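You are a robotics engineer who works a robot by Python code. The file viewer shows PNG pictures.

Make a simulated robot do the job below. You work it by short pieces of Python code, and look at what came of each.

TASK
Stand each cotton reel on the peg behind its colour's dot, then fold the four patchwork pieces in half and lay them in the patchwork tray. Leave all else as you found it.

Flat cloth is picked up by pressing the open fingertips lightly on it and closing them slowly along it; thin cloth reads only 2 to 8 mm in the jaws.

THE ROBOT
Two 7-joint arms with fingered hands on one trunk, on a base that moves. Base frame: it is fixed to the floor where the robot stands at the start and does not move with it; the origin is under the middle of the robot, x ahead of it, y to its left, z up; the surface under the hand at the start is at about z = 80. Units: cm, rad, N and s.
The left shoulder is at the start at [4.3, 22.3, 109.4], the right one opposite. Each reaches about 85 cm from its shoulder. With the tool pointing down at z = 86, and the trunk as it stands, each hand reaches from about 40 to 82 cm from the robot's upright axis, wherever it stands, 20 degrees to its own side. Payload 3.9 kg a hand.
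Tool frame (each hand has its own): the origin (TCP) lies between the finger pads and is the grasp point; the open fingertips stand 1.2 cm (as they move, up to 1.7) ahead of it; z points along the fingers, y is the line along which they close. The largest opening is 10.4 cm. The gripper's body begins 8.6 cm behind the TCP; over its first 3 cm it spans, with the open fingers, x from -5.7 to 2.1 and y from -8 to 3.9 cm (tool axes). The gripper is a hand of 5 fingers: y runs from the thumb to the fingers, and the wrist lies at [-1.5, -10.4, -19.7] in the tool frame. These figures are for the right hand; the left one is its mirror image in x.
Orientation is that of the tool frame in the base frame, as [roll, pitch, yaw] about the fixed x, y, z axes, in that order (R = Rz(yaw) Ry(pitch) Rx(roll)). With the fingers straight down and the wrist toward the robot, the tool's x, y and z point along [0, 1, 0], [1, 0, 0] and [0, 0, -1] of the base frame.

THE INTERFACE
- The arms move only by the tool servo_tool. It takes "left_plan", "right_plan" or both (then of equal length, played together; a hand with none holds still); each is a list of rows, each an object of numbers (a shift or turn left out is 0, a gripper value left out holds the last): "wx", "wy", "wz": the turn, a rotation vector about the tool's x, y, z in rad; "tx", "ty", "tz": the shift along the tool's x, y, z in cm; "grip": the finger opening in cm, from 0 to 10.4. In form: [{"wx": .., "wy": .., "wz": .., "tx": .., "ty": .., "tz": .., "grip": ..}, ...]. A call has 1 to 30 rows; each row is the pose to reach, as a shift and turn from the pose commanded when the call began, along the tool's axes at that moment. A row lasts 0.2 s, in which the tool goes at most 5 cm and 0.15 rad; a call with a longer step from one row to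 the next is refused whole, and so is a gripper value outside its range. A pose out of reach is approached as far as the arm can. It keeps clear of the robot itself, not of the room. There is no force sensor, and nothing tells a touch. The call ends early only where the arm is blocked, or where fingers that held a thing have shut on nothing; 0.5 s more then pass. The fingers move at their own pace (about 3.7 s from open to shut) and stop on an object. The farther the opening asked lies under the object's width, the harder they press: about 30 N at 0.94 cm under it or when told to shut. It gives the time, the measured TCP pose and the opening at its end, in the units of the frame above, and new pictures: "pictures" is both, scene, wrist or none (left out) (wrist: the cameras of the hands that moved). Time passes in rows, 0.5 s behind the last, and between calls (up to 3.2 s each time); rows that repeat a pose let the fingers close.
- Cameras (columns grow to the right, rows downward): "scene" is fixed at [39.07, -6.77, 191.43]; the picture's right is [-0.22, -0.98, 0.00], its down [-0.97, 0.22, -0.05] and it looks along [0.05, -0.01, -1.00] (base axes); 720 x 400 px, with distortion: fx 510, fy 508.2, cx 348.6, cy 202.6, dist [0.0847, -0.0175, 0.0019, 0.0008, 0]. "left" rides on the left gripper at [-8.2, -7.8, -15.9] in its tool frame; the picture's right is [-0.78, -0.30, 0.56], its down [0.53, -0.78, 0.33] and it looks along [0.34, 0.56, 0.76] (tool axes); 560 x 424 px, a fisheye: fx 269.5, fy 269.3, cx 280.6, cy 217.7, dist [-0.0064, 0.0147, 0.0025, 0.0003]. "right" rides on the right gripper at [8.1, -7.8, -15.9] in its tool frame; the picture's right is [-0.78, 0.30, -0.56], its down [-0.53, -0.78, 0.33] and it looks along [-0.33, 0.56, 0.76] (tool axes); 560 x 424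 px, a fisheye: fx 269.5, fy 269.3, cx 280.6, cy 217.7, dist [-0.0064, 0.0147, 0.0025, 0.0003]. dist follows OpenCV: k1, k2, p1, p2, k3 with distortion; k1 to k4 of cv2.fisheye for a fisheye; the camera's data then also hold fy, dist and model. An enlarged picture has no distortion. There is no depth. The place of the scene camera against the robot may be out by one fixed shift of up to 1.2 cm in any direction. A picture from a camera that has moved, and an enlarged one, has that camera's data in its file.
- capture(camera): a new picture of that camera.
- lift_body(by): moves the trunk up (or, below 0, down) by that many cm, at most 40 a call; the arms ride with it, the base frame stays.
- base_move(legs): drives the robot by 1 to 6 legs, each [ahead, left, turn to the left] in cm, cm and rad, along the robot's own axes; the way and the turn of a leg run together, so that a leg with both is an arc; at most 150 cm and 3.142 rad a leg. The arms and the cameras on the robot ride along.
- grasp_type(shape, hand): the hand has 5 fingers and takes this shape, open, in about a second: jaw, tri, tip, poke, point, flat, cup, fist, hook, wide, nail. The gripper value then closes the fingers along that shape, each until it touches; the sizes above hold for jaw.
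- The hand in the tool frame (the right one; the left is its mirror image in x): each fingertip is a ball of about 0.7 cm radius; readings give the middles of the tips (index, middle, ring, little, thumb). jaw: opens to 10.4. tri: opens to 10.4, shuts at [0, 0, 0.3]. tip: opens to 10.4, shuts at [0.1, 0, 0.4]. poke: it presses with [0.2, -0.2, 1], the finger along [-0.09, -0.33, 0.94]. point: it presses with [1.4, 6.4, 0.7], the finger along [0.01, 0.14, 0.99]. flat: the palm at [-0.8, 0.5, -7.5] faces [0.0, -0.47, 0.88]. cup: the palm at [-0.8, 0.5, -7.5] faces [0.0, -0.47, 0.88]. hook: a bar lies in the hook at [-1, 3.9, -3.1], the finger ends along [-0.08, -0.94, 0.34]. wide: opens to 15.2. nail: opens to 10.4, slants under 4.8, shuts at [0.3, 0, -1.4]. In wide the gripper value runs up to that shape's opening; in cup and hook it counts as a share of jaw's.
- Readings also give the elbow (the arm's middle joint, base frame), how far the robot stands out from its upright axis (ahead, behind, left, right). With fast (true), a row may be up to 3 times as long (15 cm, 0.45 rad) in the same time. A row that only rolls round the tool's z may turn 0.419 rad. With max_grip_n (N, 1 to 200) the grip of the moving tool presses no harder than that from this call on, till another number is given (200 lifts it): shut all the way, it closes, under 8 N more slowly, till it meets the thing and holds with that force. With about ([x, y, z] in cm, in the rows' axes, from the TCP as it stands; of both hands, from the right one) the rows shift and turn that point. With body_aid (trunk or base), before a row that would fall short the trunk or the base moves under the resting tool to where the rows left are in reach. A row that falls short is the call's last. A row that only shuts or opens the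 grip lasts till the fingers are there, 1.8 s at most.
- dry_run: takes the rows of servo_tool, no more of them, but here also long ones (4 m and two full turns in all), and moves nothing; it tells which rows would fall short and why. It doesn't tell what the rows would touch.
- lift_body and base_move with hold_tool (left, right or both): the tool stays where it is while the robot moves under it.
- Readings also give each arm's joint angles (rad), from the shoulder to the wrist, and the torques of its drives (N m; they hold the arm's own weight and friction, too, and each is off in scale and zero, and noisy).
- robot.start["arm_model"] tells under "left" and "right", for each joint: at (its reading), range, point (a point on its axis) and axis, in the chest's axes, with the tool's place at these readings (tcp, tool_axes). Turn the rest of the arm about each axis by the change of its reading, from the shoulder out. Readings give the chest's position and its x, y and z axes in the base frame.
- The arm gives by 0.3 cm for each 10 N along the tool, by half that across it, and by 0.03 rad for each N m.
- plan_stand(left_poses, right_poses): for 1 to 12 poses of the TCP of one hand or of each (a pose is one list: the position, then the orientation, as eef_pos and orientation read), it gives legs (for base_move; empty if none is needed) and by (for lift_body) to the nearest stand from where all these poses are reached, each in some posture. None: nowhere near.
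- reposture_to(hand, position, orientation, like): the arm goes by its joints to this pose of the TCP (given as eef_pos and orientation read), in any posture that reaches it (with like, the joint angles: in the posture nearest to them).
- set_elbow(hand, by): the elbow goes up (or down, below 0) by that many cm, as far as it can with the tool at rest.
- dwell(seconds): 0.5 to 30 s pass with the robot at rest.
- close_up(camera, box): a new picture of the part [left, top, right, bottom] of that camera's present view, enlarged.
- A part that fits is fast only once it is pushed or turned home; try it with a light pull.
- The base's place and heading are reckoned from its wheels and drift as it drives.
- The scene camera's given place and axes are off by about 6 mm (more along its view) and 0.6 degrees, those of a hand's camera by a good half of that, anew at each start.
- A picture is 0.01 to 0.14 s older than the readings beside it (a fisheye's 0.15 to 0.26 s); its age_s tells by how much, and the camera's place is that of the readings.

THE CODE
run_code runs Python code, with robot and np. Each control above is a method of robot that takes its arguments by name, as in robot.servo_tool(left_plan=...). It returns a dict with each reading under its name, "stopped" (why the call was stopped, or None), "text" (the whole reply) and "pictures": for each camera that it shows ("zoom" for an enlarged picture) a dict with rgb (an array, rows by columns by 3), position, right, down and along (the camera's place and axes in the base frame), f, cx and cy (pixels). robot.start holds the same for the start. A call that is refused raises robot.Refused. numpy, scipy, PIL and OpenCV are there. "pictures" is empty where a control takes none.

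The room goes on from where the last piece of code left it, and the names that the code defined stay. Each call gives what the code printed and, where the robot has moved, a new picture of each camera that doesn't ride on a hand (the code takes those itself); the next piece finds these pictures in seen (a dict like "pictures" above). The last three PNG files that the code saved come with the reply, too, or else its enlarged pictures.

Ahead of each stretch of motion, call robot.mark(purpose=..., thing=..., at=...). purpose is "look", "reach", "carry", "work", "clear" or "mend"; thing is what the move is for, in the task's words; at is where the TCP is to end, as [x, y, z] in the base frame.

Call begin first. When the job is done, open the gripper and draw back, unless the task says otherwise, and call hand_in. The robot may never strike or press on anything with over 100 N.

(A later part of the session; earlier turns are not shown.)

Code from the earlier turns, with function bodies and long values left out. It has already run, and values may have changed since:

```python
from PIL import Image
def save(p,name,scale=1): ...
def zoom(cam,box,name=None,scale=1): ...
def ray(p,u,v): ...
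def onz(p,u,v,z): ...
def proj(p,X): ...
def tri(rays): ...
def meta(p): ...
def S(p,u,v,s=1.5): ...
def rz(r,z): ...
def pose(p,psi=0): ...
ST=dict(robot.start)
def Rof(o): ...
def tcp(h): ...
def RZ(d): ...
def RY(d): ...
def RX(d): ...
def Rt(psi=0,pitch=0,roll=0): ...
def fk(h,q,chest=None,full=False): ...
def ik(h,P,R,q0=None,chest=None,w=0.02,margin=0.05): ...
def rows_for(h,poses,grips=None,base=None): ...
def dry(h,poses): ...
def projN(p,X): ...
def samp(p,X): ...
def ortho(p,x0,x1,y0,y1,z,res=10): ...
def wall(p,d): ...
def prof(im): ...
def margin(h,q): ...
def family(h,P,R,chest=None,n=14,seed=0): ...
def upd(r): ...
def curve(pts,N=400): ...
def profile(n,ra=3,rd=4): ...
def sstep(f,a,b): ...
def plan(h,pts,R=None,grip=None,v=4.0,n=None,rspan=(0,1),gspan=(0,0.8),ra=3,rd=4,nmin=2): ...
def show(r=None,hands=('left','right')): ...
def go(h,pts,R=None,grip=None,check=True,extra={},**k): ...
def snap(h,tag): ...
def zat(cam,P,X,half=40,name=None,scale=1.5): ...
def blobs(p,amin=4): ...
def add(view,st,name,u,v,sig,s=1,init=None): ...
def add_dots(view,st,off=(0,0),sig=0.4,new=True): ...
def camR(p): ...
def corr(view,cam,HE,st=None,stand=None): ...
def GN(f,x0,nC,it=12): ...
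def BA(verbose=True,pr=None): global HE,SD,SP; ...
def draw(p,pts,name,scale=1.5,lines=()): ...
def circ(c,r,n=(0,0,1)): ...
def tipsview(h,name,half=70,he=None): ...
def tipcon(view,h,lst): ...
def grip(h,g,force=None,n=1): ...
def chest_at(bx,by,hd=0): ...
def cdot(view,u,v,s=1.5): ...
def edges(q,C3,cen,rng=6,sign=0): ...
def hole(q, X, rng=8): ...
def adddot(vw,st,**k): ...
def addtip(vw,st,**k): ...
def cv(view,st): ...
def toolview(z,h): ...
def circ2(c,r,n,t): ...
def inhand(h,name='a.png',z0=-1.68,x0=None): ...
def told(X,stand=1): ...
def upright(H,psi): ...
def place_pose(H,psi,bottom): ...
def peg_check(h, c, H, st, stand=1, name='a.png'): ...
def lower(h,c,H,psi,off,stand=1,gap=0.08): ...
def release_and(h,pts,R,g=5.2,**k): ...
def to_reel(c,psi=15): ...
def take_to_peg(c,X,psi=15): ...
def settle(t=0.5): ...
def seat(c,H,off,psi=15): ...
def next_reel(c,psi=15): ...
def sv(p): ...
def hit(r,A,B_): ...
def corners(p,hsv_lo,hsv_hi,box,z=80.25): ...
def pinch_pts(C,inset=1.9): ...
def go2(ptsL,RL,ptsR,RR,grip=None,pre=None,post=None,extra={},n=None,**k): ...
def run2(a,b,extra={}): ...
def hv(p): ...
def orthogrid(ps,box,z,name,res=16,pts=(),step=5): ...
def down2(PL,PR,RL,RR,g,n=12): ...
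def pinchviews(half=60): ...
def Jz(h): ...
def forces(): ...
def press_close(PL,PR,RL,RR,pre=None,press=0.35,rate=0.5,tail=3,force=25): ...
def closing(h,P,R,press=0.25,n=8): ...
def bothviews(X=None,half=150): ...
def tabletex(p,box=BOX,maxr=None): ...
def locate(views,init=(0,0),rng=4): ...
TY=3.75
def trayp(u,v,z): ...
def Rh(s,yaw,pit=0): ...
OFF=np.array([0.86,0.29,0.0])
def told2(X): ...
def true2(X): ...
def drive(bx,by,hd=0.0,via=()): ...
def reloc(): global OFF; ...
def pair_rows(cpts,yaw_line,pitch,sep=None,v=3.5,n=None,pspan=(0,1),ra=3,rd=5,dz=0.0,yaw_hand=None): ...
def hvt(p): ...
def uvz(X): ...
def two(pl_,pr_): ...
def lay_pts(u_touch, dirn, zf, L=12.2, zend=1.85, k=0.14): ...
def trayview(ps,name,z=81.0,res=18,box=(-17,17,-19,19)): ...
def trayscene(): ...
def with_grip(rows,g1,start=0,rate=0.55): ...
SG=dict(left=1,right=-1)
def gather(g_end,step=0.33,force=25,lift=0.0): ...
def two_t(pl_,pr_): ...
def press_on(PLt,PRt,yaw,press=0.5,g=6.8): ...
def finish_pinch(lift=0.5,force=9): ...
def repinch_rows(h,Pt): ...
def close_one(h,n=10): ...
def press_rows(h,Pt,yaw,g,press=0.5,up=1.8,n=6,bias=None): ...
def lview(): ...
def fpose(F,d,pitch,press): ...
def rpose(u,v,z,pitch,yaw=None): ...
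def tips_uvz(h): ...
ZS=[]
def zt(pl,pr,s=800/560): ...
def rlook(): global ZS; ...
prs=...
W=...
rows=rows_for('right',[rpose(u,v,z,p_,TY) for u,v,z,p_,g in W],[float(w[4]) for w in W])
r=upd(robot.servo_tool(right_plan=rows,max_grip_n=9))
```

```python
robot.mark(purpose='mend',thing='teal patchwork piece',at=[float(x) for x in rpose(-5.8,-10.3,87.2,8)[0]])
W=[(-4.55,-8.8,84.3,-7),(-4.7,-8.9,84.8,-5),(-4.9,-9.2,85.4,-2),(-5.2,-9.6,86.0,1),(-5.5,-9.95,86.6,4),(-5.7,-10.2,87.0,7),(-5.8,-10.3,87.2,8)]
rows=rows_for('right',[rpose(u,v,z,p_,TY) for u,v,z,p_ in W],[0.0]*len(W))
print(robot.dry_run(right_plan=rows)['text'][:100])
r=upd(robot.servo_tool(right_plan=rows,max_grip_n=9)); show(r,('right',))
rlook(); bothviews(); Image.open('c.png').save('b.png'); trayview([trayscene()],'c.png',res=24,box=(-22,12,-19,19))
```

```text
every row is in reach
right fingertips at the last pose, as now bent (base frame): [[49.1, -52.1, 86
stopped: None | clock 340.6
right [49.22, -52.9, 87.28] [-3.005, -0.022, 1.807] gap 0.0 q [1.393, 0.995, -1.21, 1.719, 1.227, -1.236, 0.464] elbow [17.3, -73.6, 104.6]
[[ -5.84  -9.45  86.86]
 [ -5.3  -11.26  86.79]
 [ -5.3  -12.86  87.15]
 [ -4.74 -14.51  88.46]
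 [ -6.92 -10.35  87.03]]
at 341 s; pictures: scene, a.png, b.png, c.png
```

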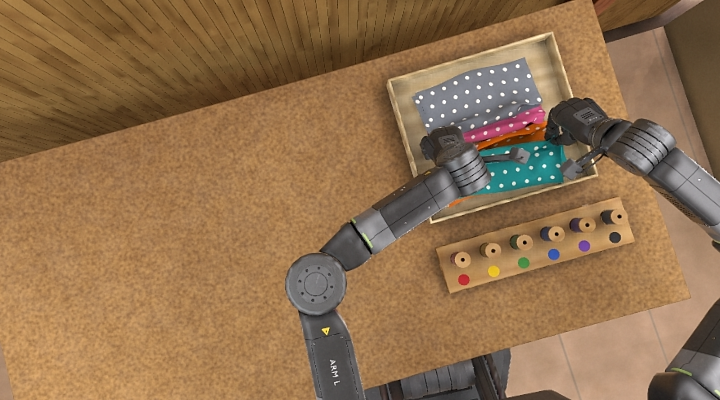

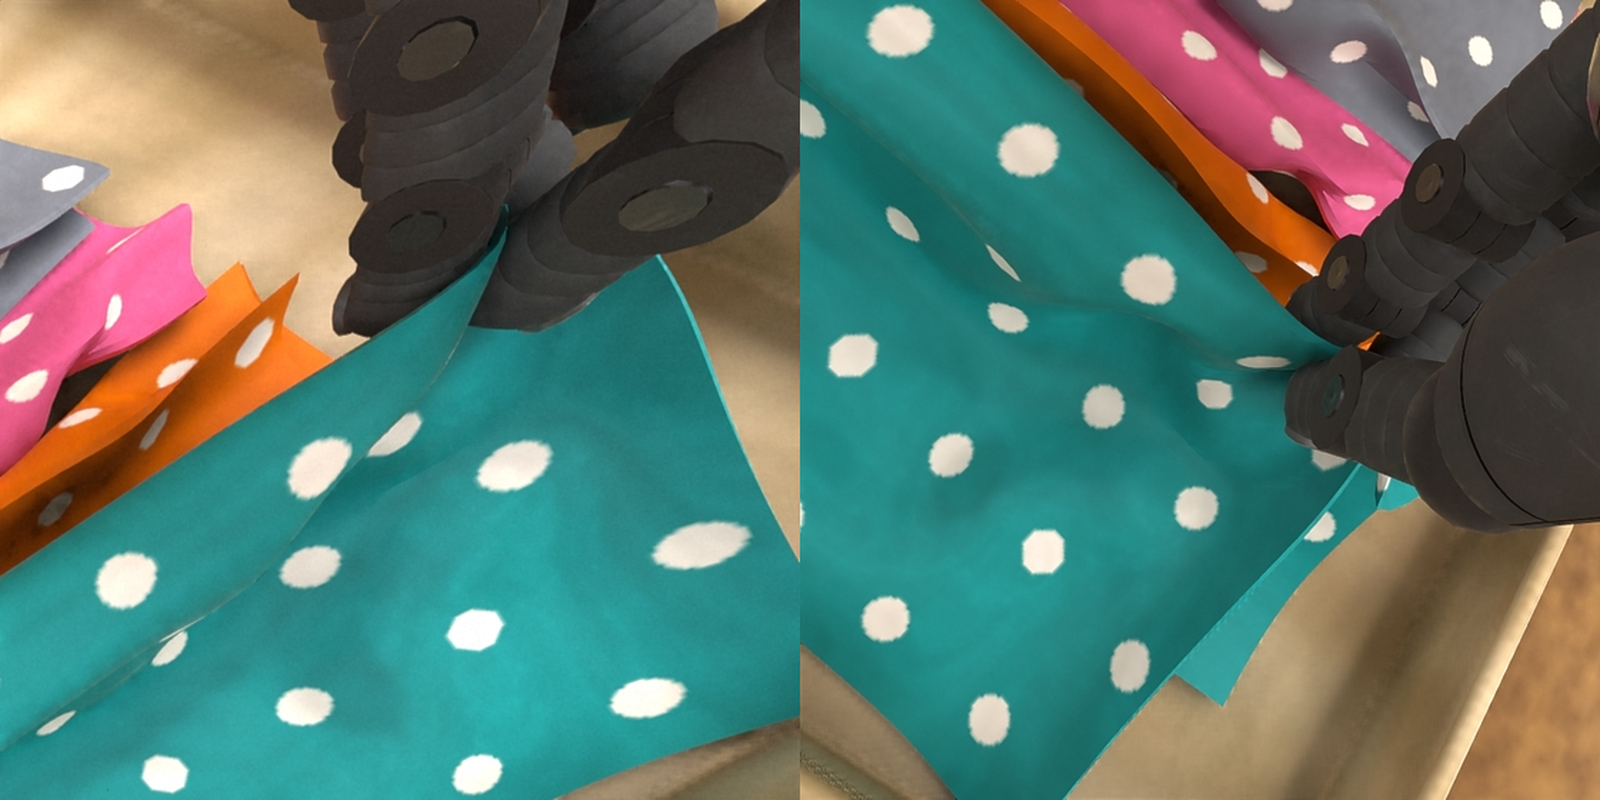

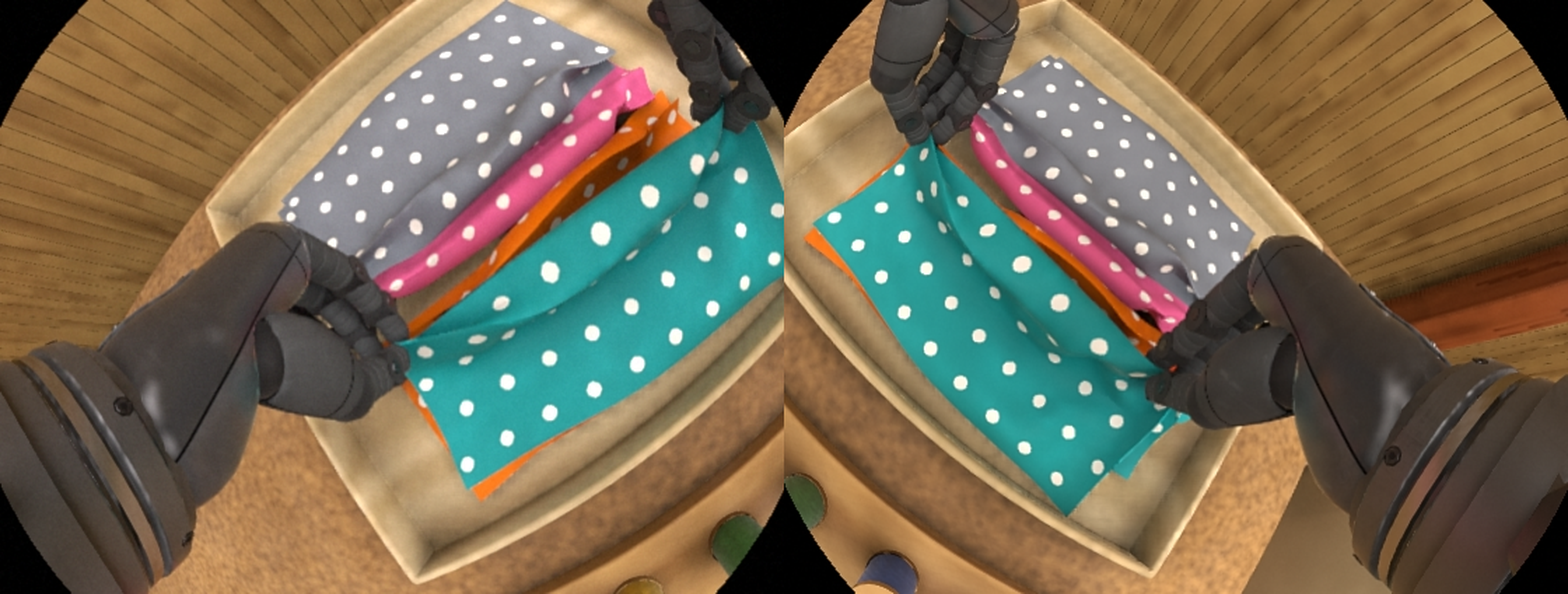

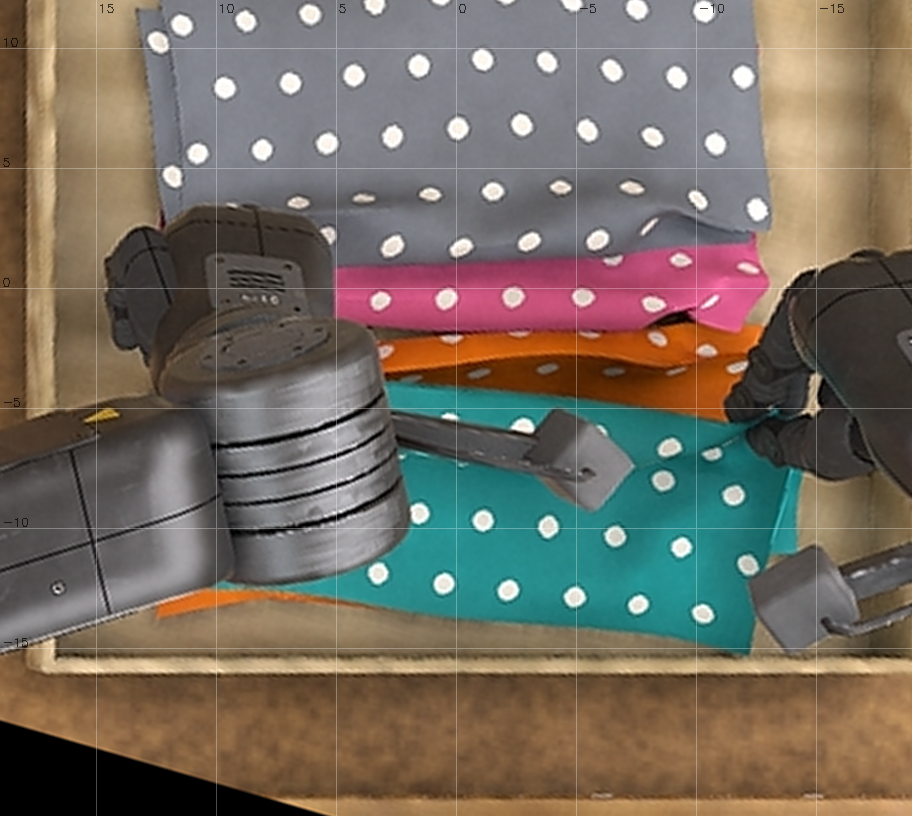

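```python
print(ST['left_finger_gap'],tips_uvz('left'))
X=told2(trayp(-6,8.5,83.2)); ZS=[]
for h,half in(('left',85),('right',55)):
    P=robot.capture(camera=h)['pictures'][h]; ZS.append(zat(h,P,X,half))
Image.fromarray(np.hstack([z['rgb'] for z in ZS])).resize((1600,800),Image.LANCZOS).save('a.png')
```

```text
1.03 [[-3.43  9.77 84.07]
 [-3.9  11.53 84.17]
 [-3.41 13.09 84.33]
 [-2.68 14.54 85.3 ]
 [-4.66 10.47 84.86]]
at 341 s; pictures: a.png
```

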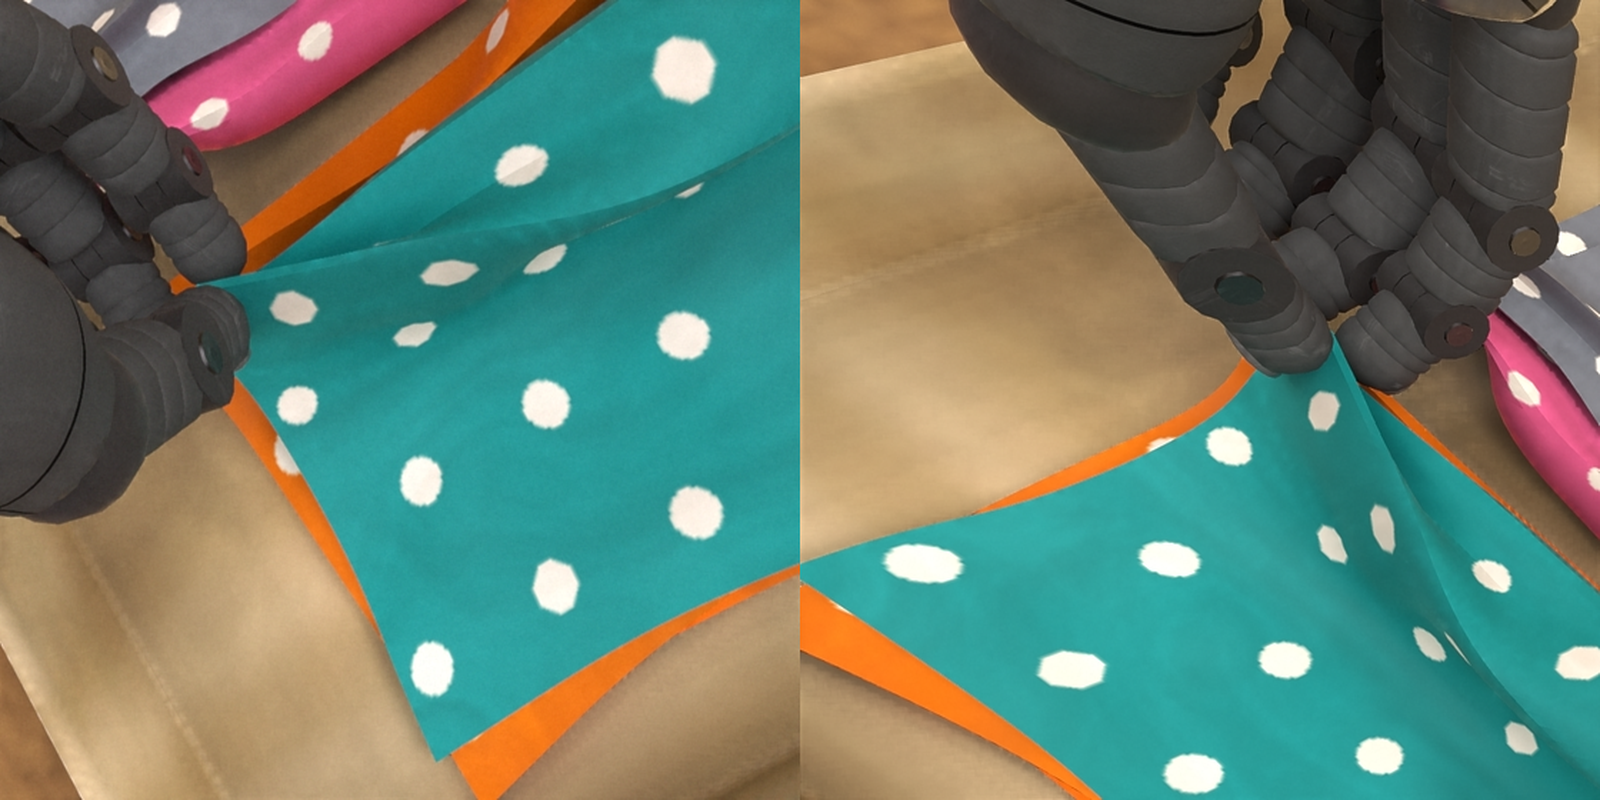

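```python
def lpose(u,v,z,pitch,yaw=None):
    return (told2(trayp(u,v,z)),Rh(1,(TY if yaw is None else yaw)-OFF[2],pitch))
robot.mark(purpose='work',thing='teal patchwork piece',at=[float(x) for x in rpose(-0.9,-10.0,85.4,16)[0]])
f=profile(9,2,3)
L0=np.array([-4.76,10.53,84.8,18,TY+2.6]); L1=np.array([-3.2,10.3,84.7,18,TY+1])
R0=np.array([-5.8,-10.3,87.2,8,TY]); R1=np.array([-0.9,-10.05,85.4,16,TY])
a=rows_for('left',[lpose(*(L0+(L1-L0)*t)) for t in f]); b=rows_for('right',[rpose(*(R0+(R1-R0)*t+np.array([0,0.25,0,0,0])*np.sin(np.pi*t))) for t in f])
r=run2(a,b)
for h in SG: snap(h,'x')
bothviews(); Image.open('c.png').save('b.png'); trayview([trayscene()],'c.png',res=24,box=(-22,12,-19,19))
```

```text
stopped: None | clock 342.9
left [50.52, -32.15, 84.68] [-2.829, 0.055, 1.491] gap 0.89 q [1.639, 0.072, -1.595, 1.197, 1.267, -1.321, 1.108] elbow [32.1, -2.4, 108.1]
right [54.08, -52.39, 85.33] [-2.867, -0.047, 1.804] gap 0.0 q [1.45, 0.78, -1.257, 1.346, 1.312, -1.307, 0.297] elbow [22.7, -68.9, 104.5]
at 343 s; pictures: scene, b.png, c.png
```

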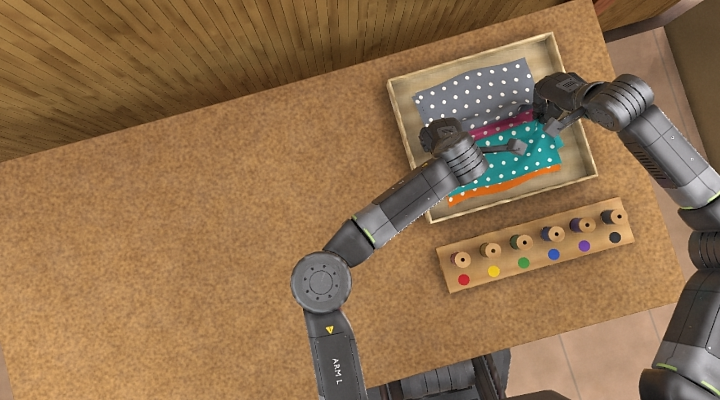

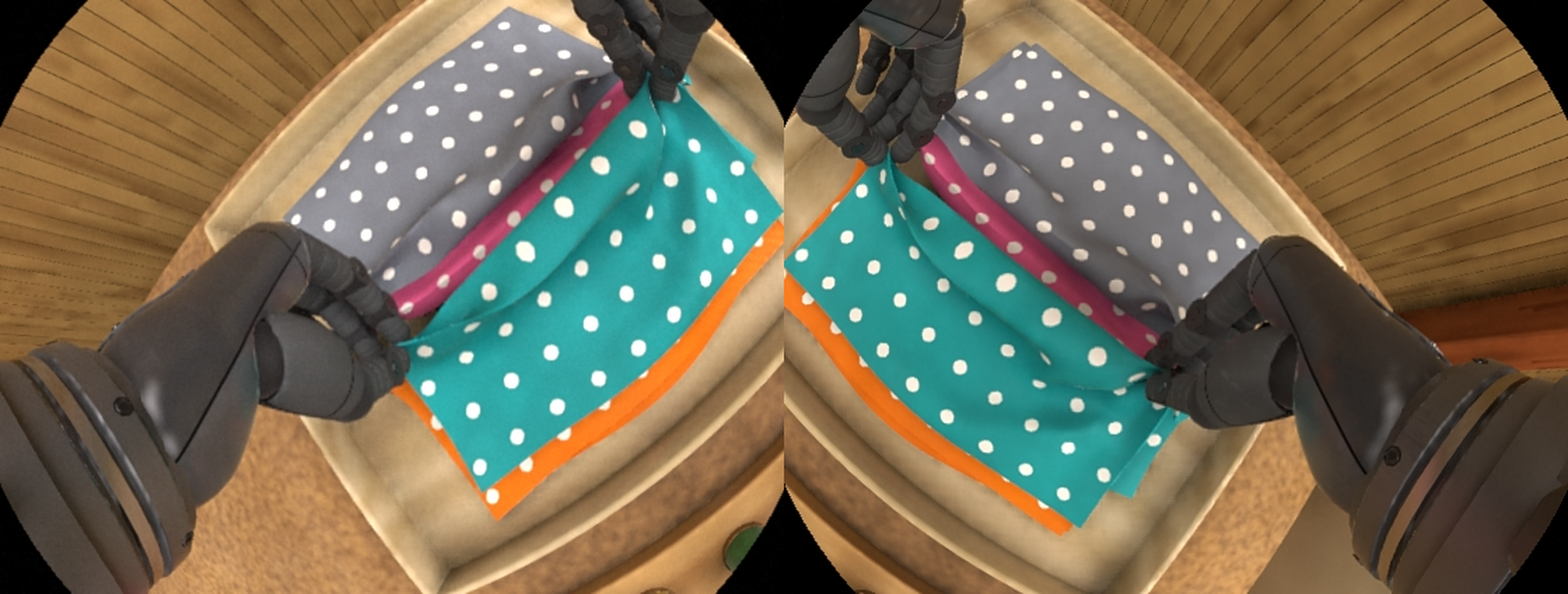

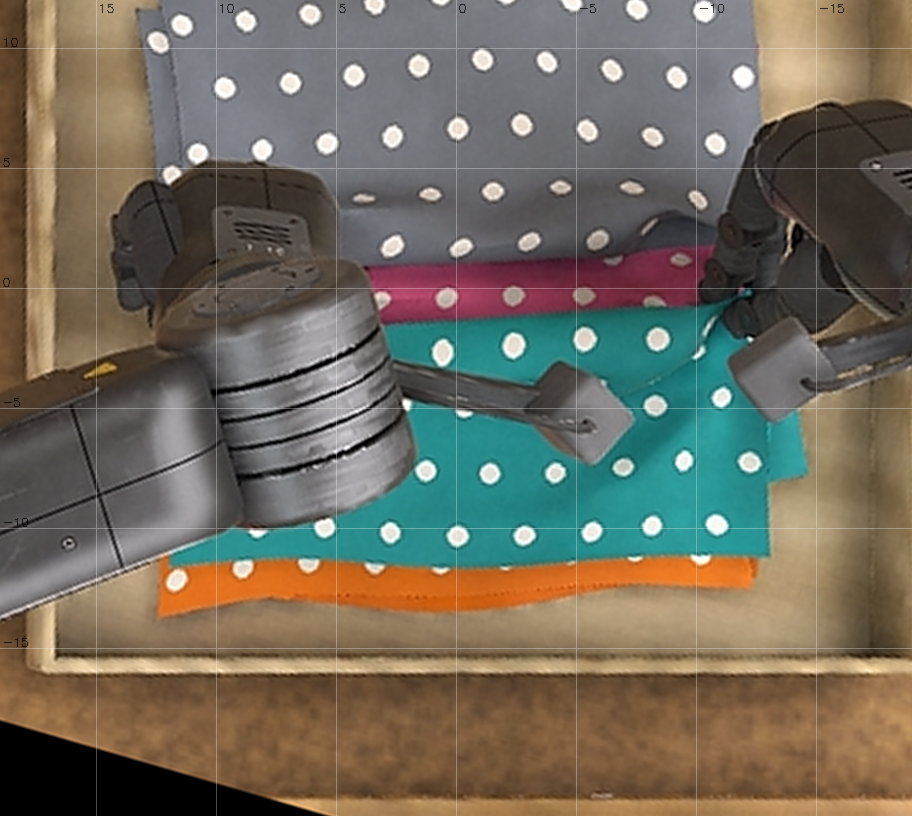

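```python
X=told2(trayp(-4,-12.5,83)); ZS=[]
for h,half in(('left',45),('right',60)):
    P=robot.capture(camera=h)['pictures'][h]; ZS.append(zat(h,P,X,half))
Image.fromarray(np.hstack([z['rgb'] for z in ZS])).resize((1600,800),Image.LANCZOS).save('a.png')
print(tips_uvz('right'))
trayview([trayscene()],'c.png',res=48,box=(-14,4,-18,0),z=82.8)
```

```text
[[ -1.01  -9.25  84.92]
 [ -0.49 -11.06  84.77]
 [ -0.44 -12.67  85.13]
 [  0.31 -14.31  86.34]
 [ -2.06 -10.15  85.24]]
at 343 s; pictures: a.png, c.png
```

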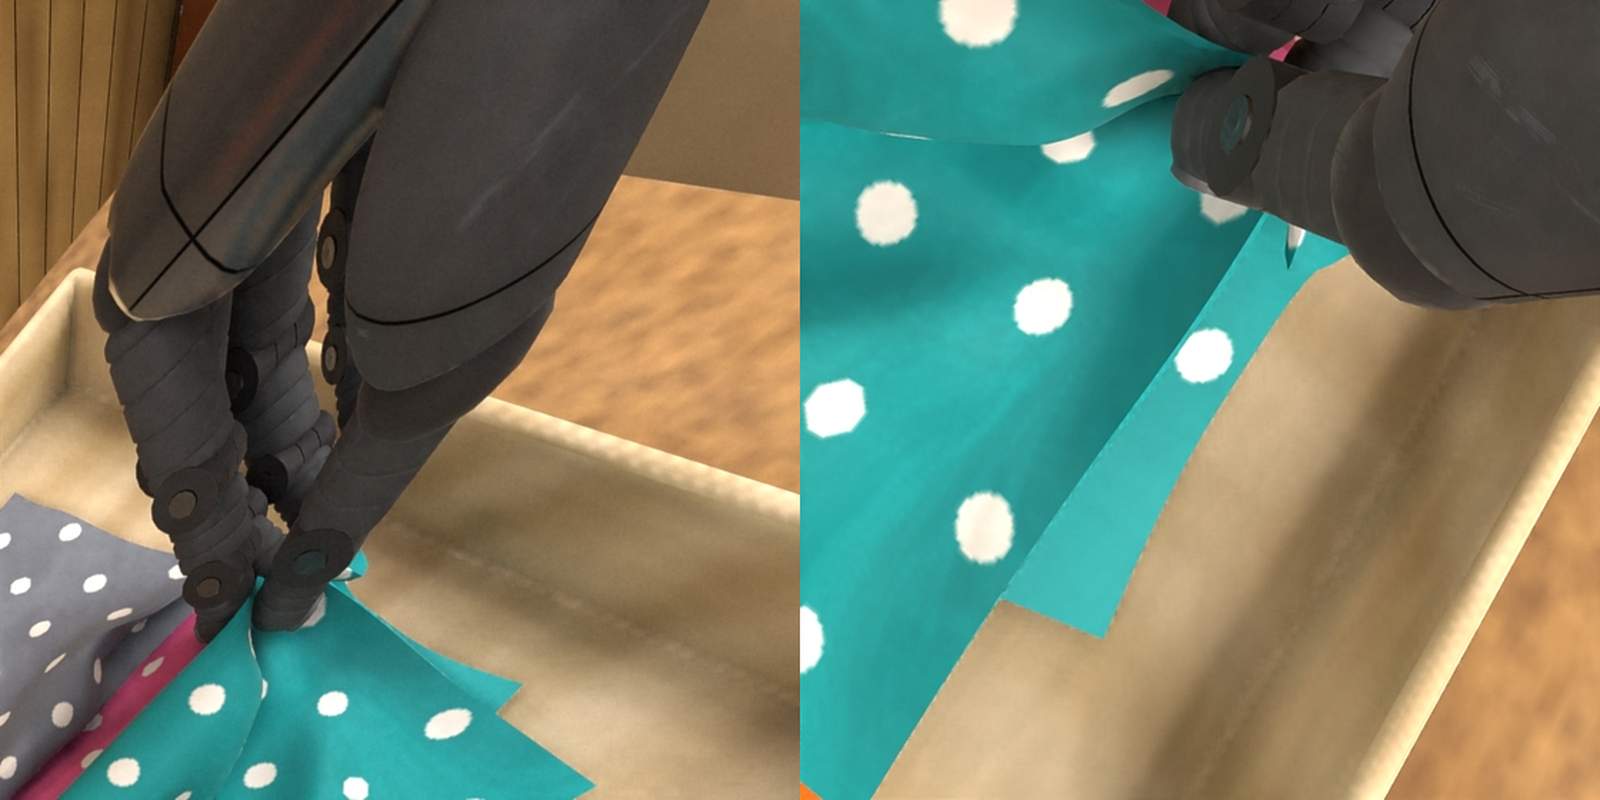

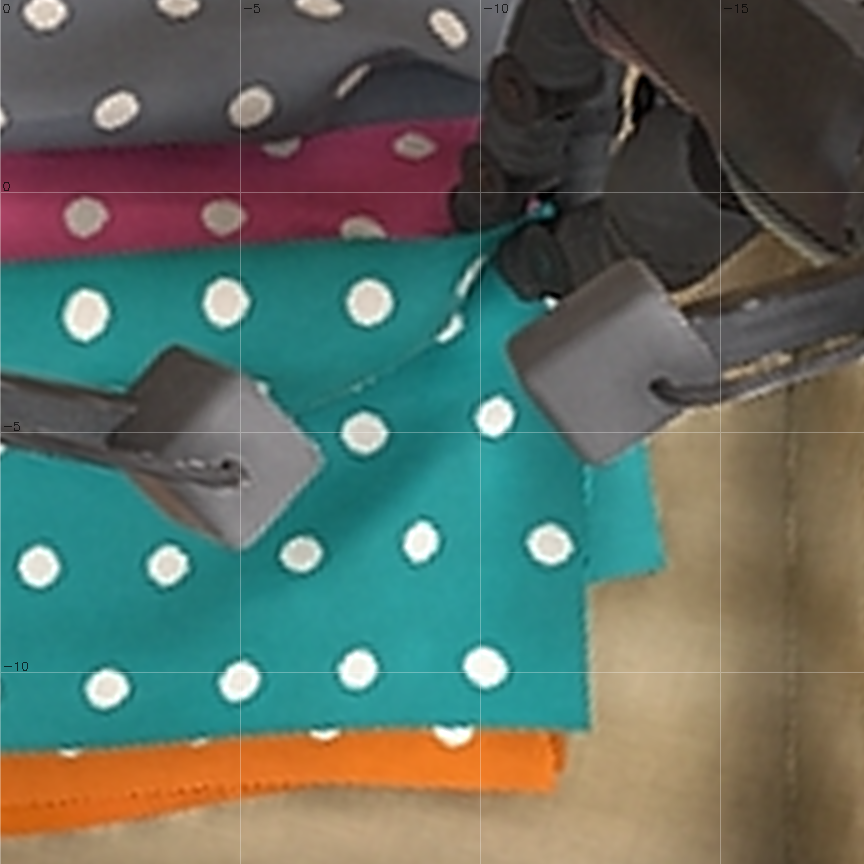

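```python
def thumb_pose(h,u,v,z,pitch,g,yaw=None):
    R=Rh(SG[h],(TY if yaw is None else yaw)-OFF[2],pitch); d=g+1.6
    return (told2(trayp(u,v,z))-R@np.array([0,-d/2,0.25]),R)
robot.mark(purpose='work',thing='teal patchwork piece',at=[float(x) for x in thumb_pose('right',0.6,-10.1,84.4,-20,2.8)[0]])
W=[(-1.7,85.0,12,0),(-1.65,84.7,7,0),(-1.65,84.5,2,0.4),(-1.6,84.4,-4,1.2),(-1.5,84.35,-9,1.8),(-1.3,84.3,-14,2.4),(-0.9,84.3,-18,2.8),(-0.4,84.3,-20,2.8),(0.1,84.35,-20,2.8),(0.45,84.4,-20,2.8),(0.6,84.4,-20,2.8)]
gs=[0,0,1.3,1.8,2.3,2.8,2.8,2.8,2.8,2.8,2.8]
rows=rows_for('right',[thumb_pose('right',u,-10.15,z,p_,g) for u,z,p_,g in W],[float(g) for g in gs])
print(robot.dry_run(right_plan=rows)['text'][:100])
r=upd(robot.servo_tool(right_plan=rows,max_grip_n=9)); show(r,('right',))
for h in SG: snap(h,'x')
print(tips_uvz('right'))
bothviews(); Image.open('c.png').save('b.png'); trayview([trayscene()],'c.png',res=24,box=(-22,12,-19,19))
```

```text
every row is in reach
right fingertips at the last pose, as now bent (base frame): [[57.7, -51.1, 85
stopped: None | clock 345.6
right [57.59, -51.96, 85.3] [2.804, 0.058, 1.798] gap 2.58 q [1.216, 0.977, -1.208, 1.703, 0.707, -0.74, 0.682] elbow [16.59, -73.3, 101.2]
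[[  4.56  -8.88  85.59]
 [  4.87 -10.52  85.67]
 [  5.08 -12.2   86.15]
 [  5.01 -13.71  87.48]
 [  0.65 -10.28  84.3 ]]
at 346 s; pictures: scene, b.png, c.png
```

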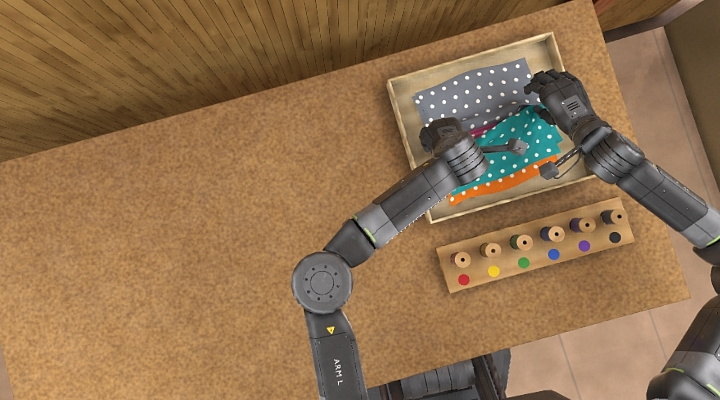

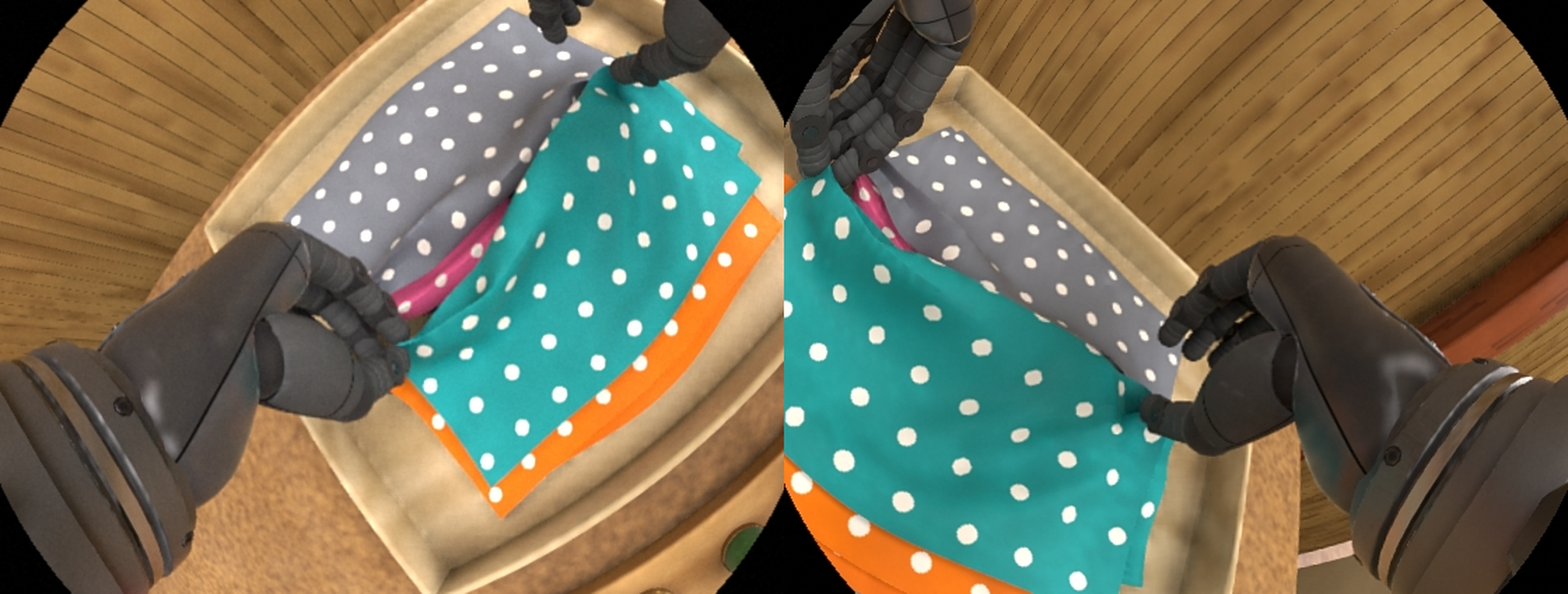

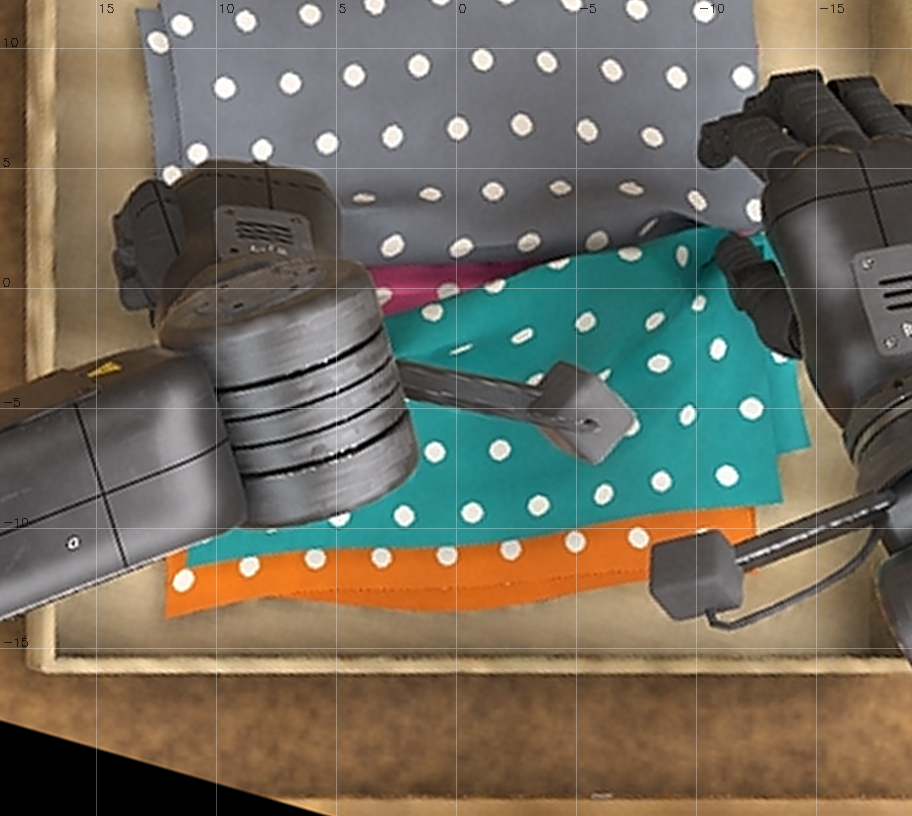

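```python
print(tips_uvz('left'))
robot.mark(purpose='clear',thing='teal patchwork piece',at=[float(x) for x in thumb_pose('left',-1.9,10.0,84.3,-16,2.8)[0]])
W=[(-3.3,84.75,14,0.3),(-3.3,84.6,9,0.9),(-3.25,84.5,3,1.5),(-3.15,84.4,-3,2.1),(-2.95,84.35,-9,2.6),(-2.6,84.3,-13,2.8),(-2.2,84.3,-16,2.8),(-1.95,84.3,-16,2.8)]
gs=[1.4,1.9,2.4,2.8,2.8,2.8,2.8,2.8]
a=rows_for('left',[thumb_pose('left',u,10.3-0.06*i,z,p_,g) for i,(u,z,p_,g) in enumerate(W)],[float(g) for g in gs])
p,Rr=tcp('right'); f=profile(len(W),4,2)
b=rows_for('right',[(p+np.array([0,0,6.0])*t,Rr) for t in f])
r=run2(a,b)
for h in SG: snap(h,'x')
print(tips_uvz('left'))
bothviews(); Image.open('c.png').save('b.png'); trayview([trayscene()],'c.png',res=24,box=(-22,12,-19,19))
```

```text
[[-1.85  9.48 84.  ]
 [-2.29 11.25 84.21]
 [-1.82 12.83 84.26]
 [-1.01 14.24 85.29]
 [-3.07 10.11 84.67]]
stopped: None | clock 347.6
left [53.79, -32.81, 85.13] [2.869, -0.047, 1.46] gap 2.77 q [1.679, 0.098, -1.815, 1.513, 0.623, -1.25, 1.581] elbow [32.2, -1.5, 108.8]
right [57.52, -51.93, 91.38] [2.804, 0.058, 1.798] gap 2.6 q [1.323, 0.993, -1.168, 1.744, 0.836, -0.855, 0.611] elbow [17.0, -73.6, 103.3]
[[ 2.09  8.48 85.3 ]
 [ 2.29 10.21 85.4 ]
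 [ 2.63 11.73 85.83]
 [ 2.66 13.2  87.15]
 [-1.91  9.93 84.23]]
at 348 s; pictures: scene, b.png, c.png
```

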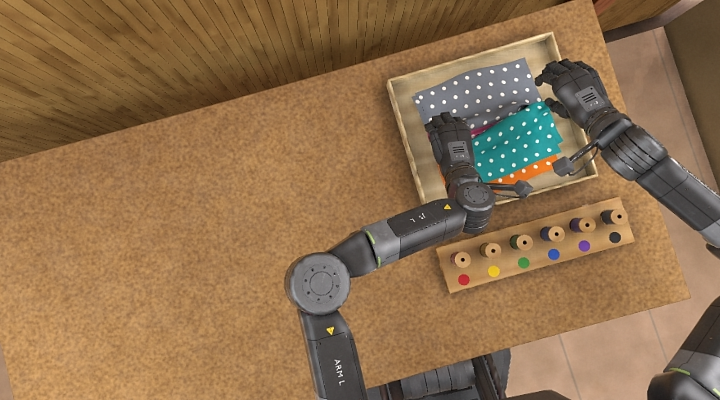

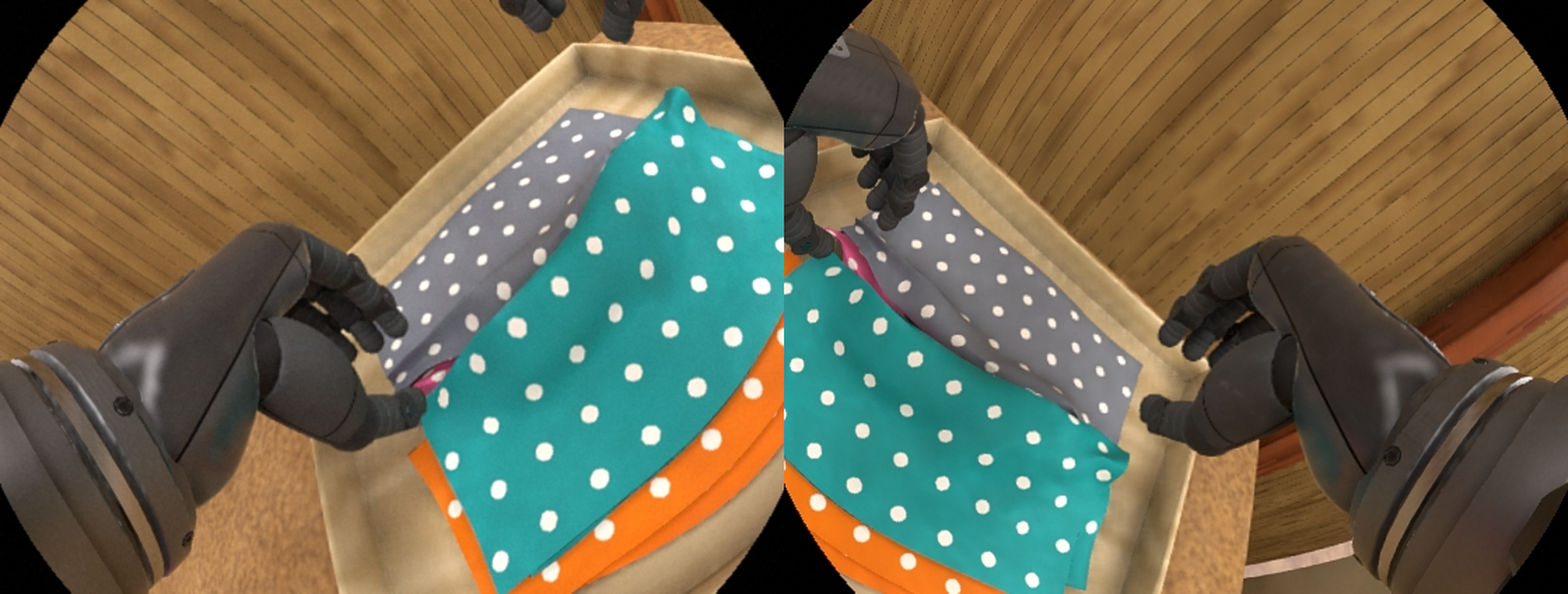

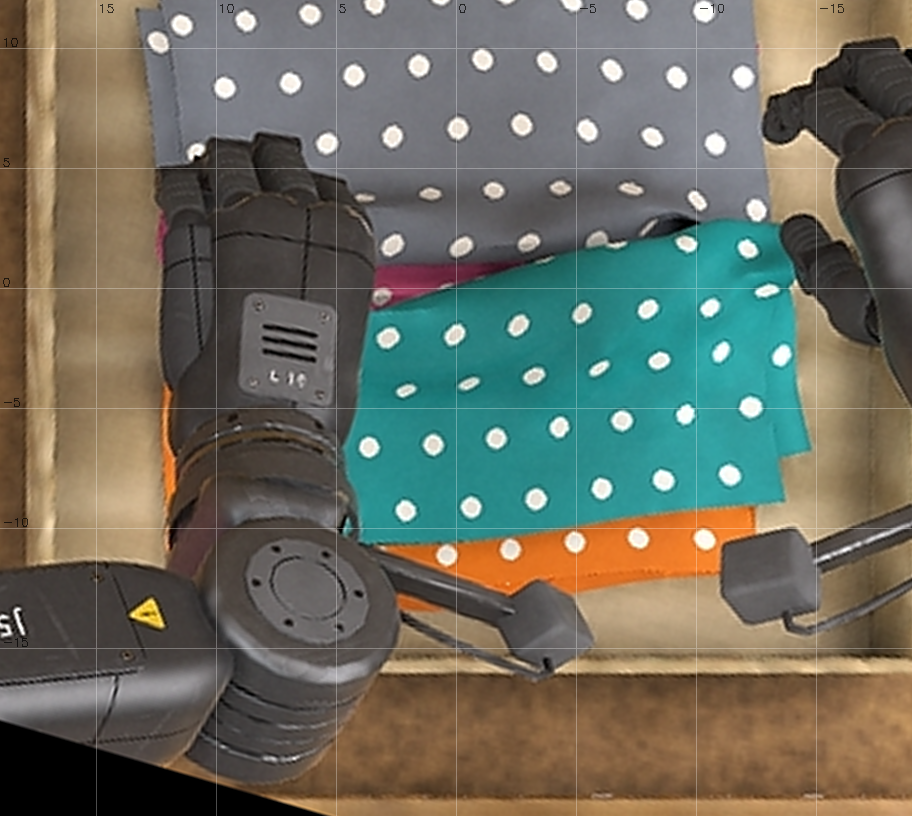

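```python
pl,Rl=tcp('left'); pr,Rr=tcp('right')
EL=told2([44,-8,99]); ER=told2([45,-63,101])
robot.mark(purpose='clear',thing='teal patchwork piece',at=[float(x) for x in EL])
a=plan('left',[pl+[0,0,5],pl+[-2.5,5,11],EL],Rh(1,8,-8),None,n=12,ra=4,rd=4)
b=plan('right',[pr+[-2,-1.5,5],ER],Rh(-1,0,-10),None,n=12,ra=4,rd=4)
r=run2(*with_grip([a,b],7.5,start=3))
for h in SG: snap(h,'x')
trayview([trayscene()],'c.png',res=28)
bothviews_img=np.hstack([snap(h,'end')['rgb'] for h in ('left','right')]); Image.fromarray(bothviews_img).resize((1568,594),Image.LANCZOS).save('b.png')
Image.fromarray(zoom('scene',[420,170,660,310])['rgb']).resize((1440,840),Image.LANCZOS).save('a.png')
```

```text
stopped: None | clock 350.4
left [43.76, -8.93, 98.99] [3.002, -0.024, 1.543] gap 7.45 q [1.986, 0.88, -1.642, 2.187, 1.054, -1.401, 1.337] elbow [21.1, 21.4, 116.0]
right [44.84, -63.88, 100.97] [2.963, 0.028, 1.742] gap 7.7 q [1.468, 1.417, -1.03, 1.925, 1.365, -1.114, 0.34] elbow [5.2, -79.1, 109.1]
at 350 s; pictures: scene, c.png, b.png, a.png
```

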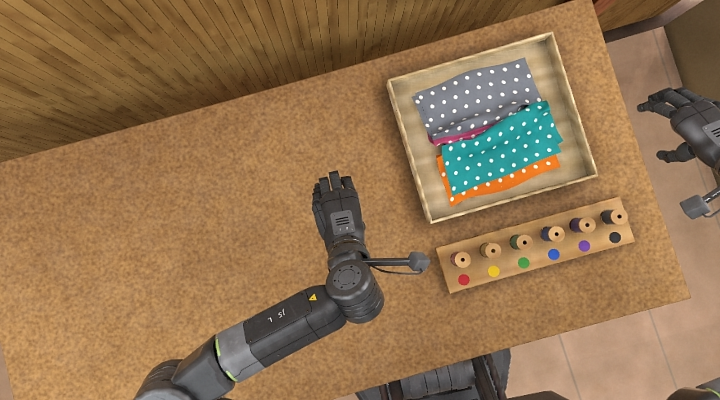

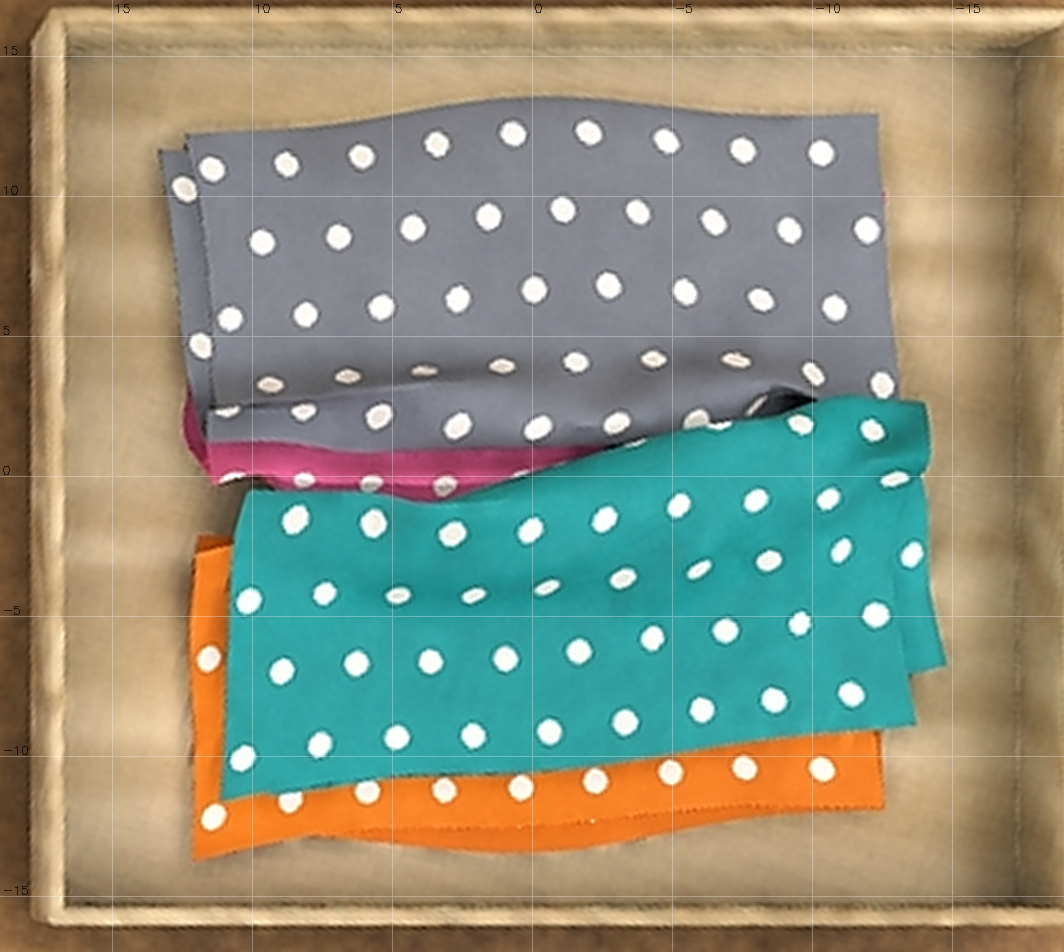

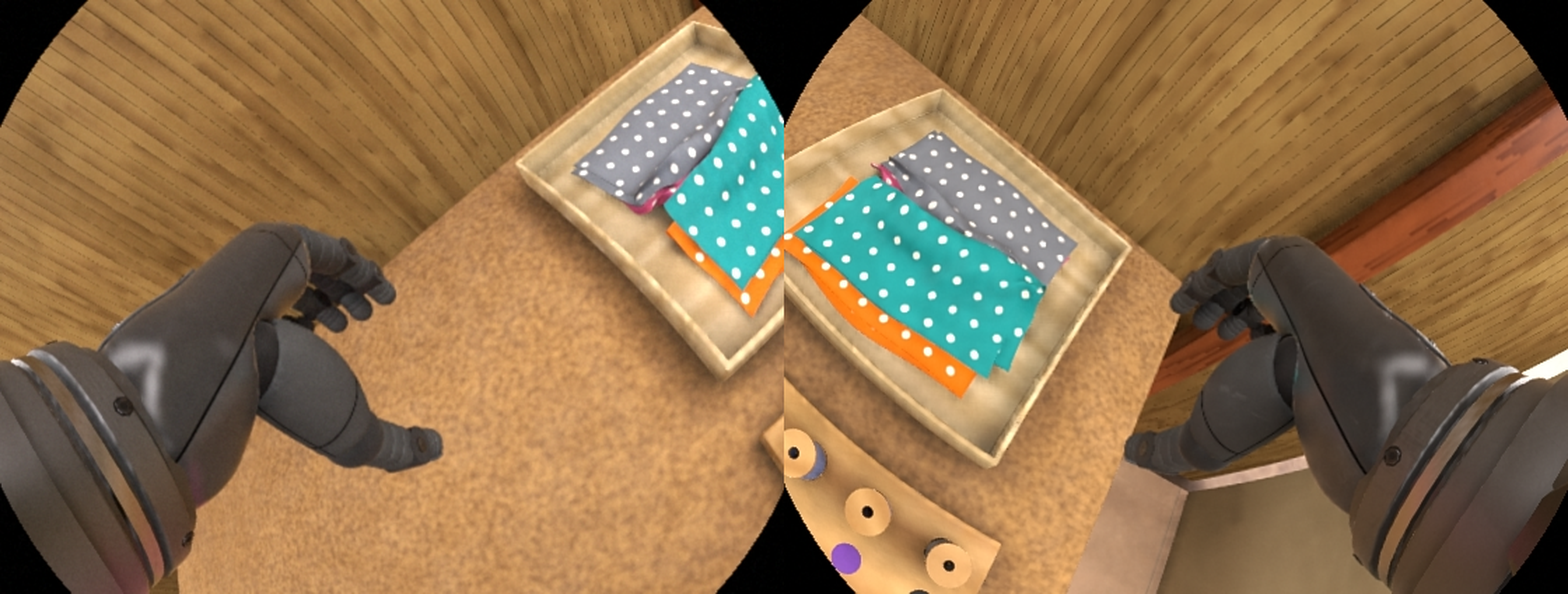

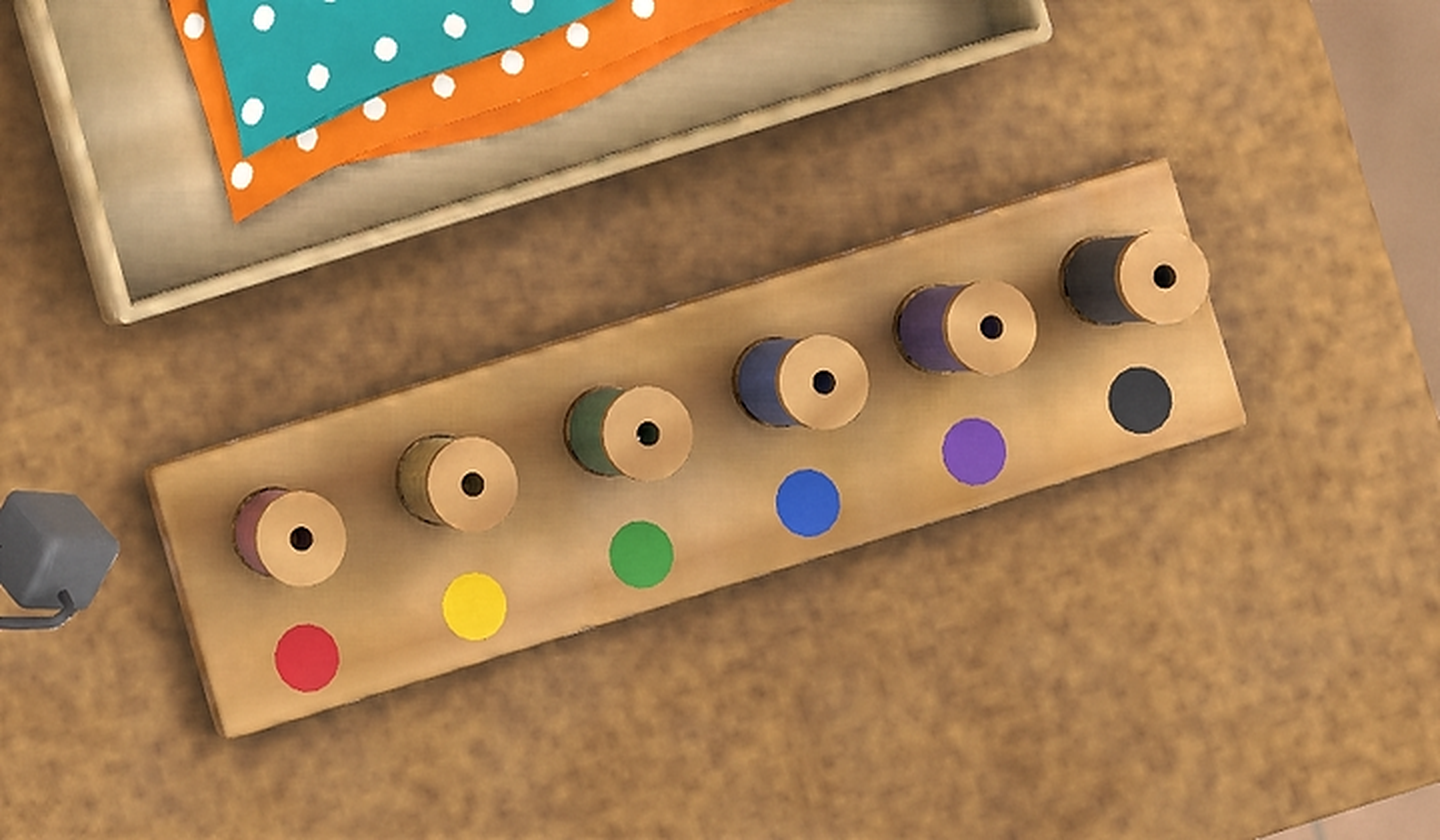

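```python
ZS=[]
for h,X,half in(('left',told2(trayp(-5,10,82)),48),('right',told2(trayp(-3,-11,82)),62)):
    P=robot.capture(camera=h)['pictures'][h]; ZS.append(zat(h,P,X,half))
Image.fromarray(np.hstack([np.array(Image.fromarray(z['rgb']).resize((800,800),Image.LANCZOS)) for z in ZS])).save('a.png')
now=robot.capture(camera='scene')['pictures']['scene']['rgb']
Image.fromarray(np.vstack([robot.start['pictures']['scene']['rgb'],now])).resize((1080,1200),Image.LANCZOS).save('b.png')
```

```text
at 350 s; pictures: a.png, b.png
```

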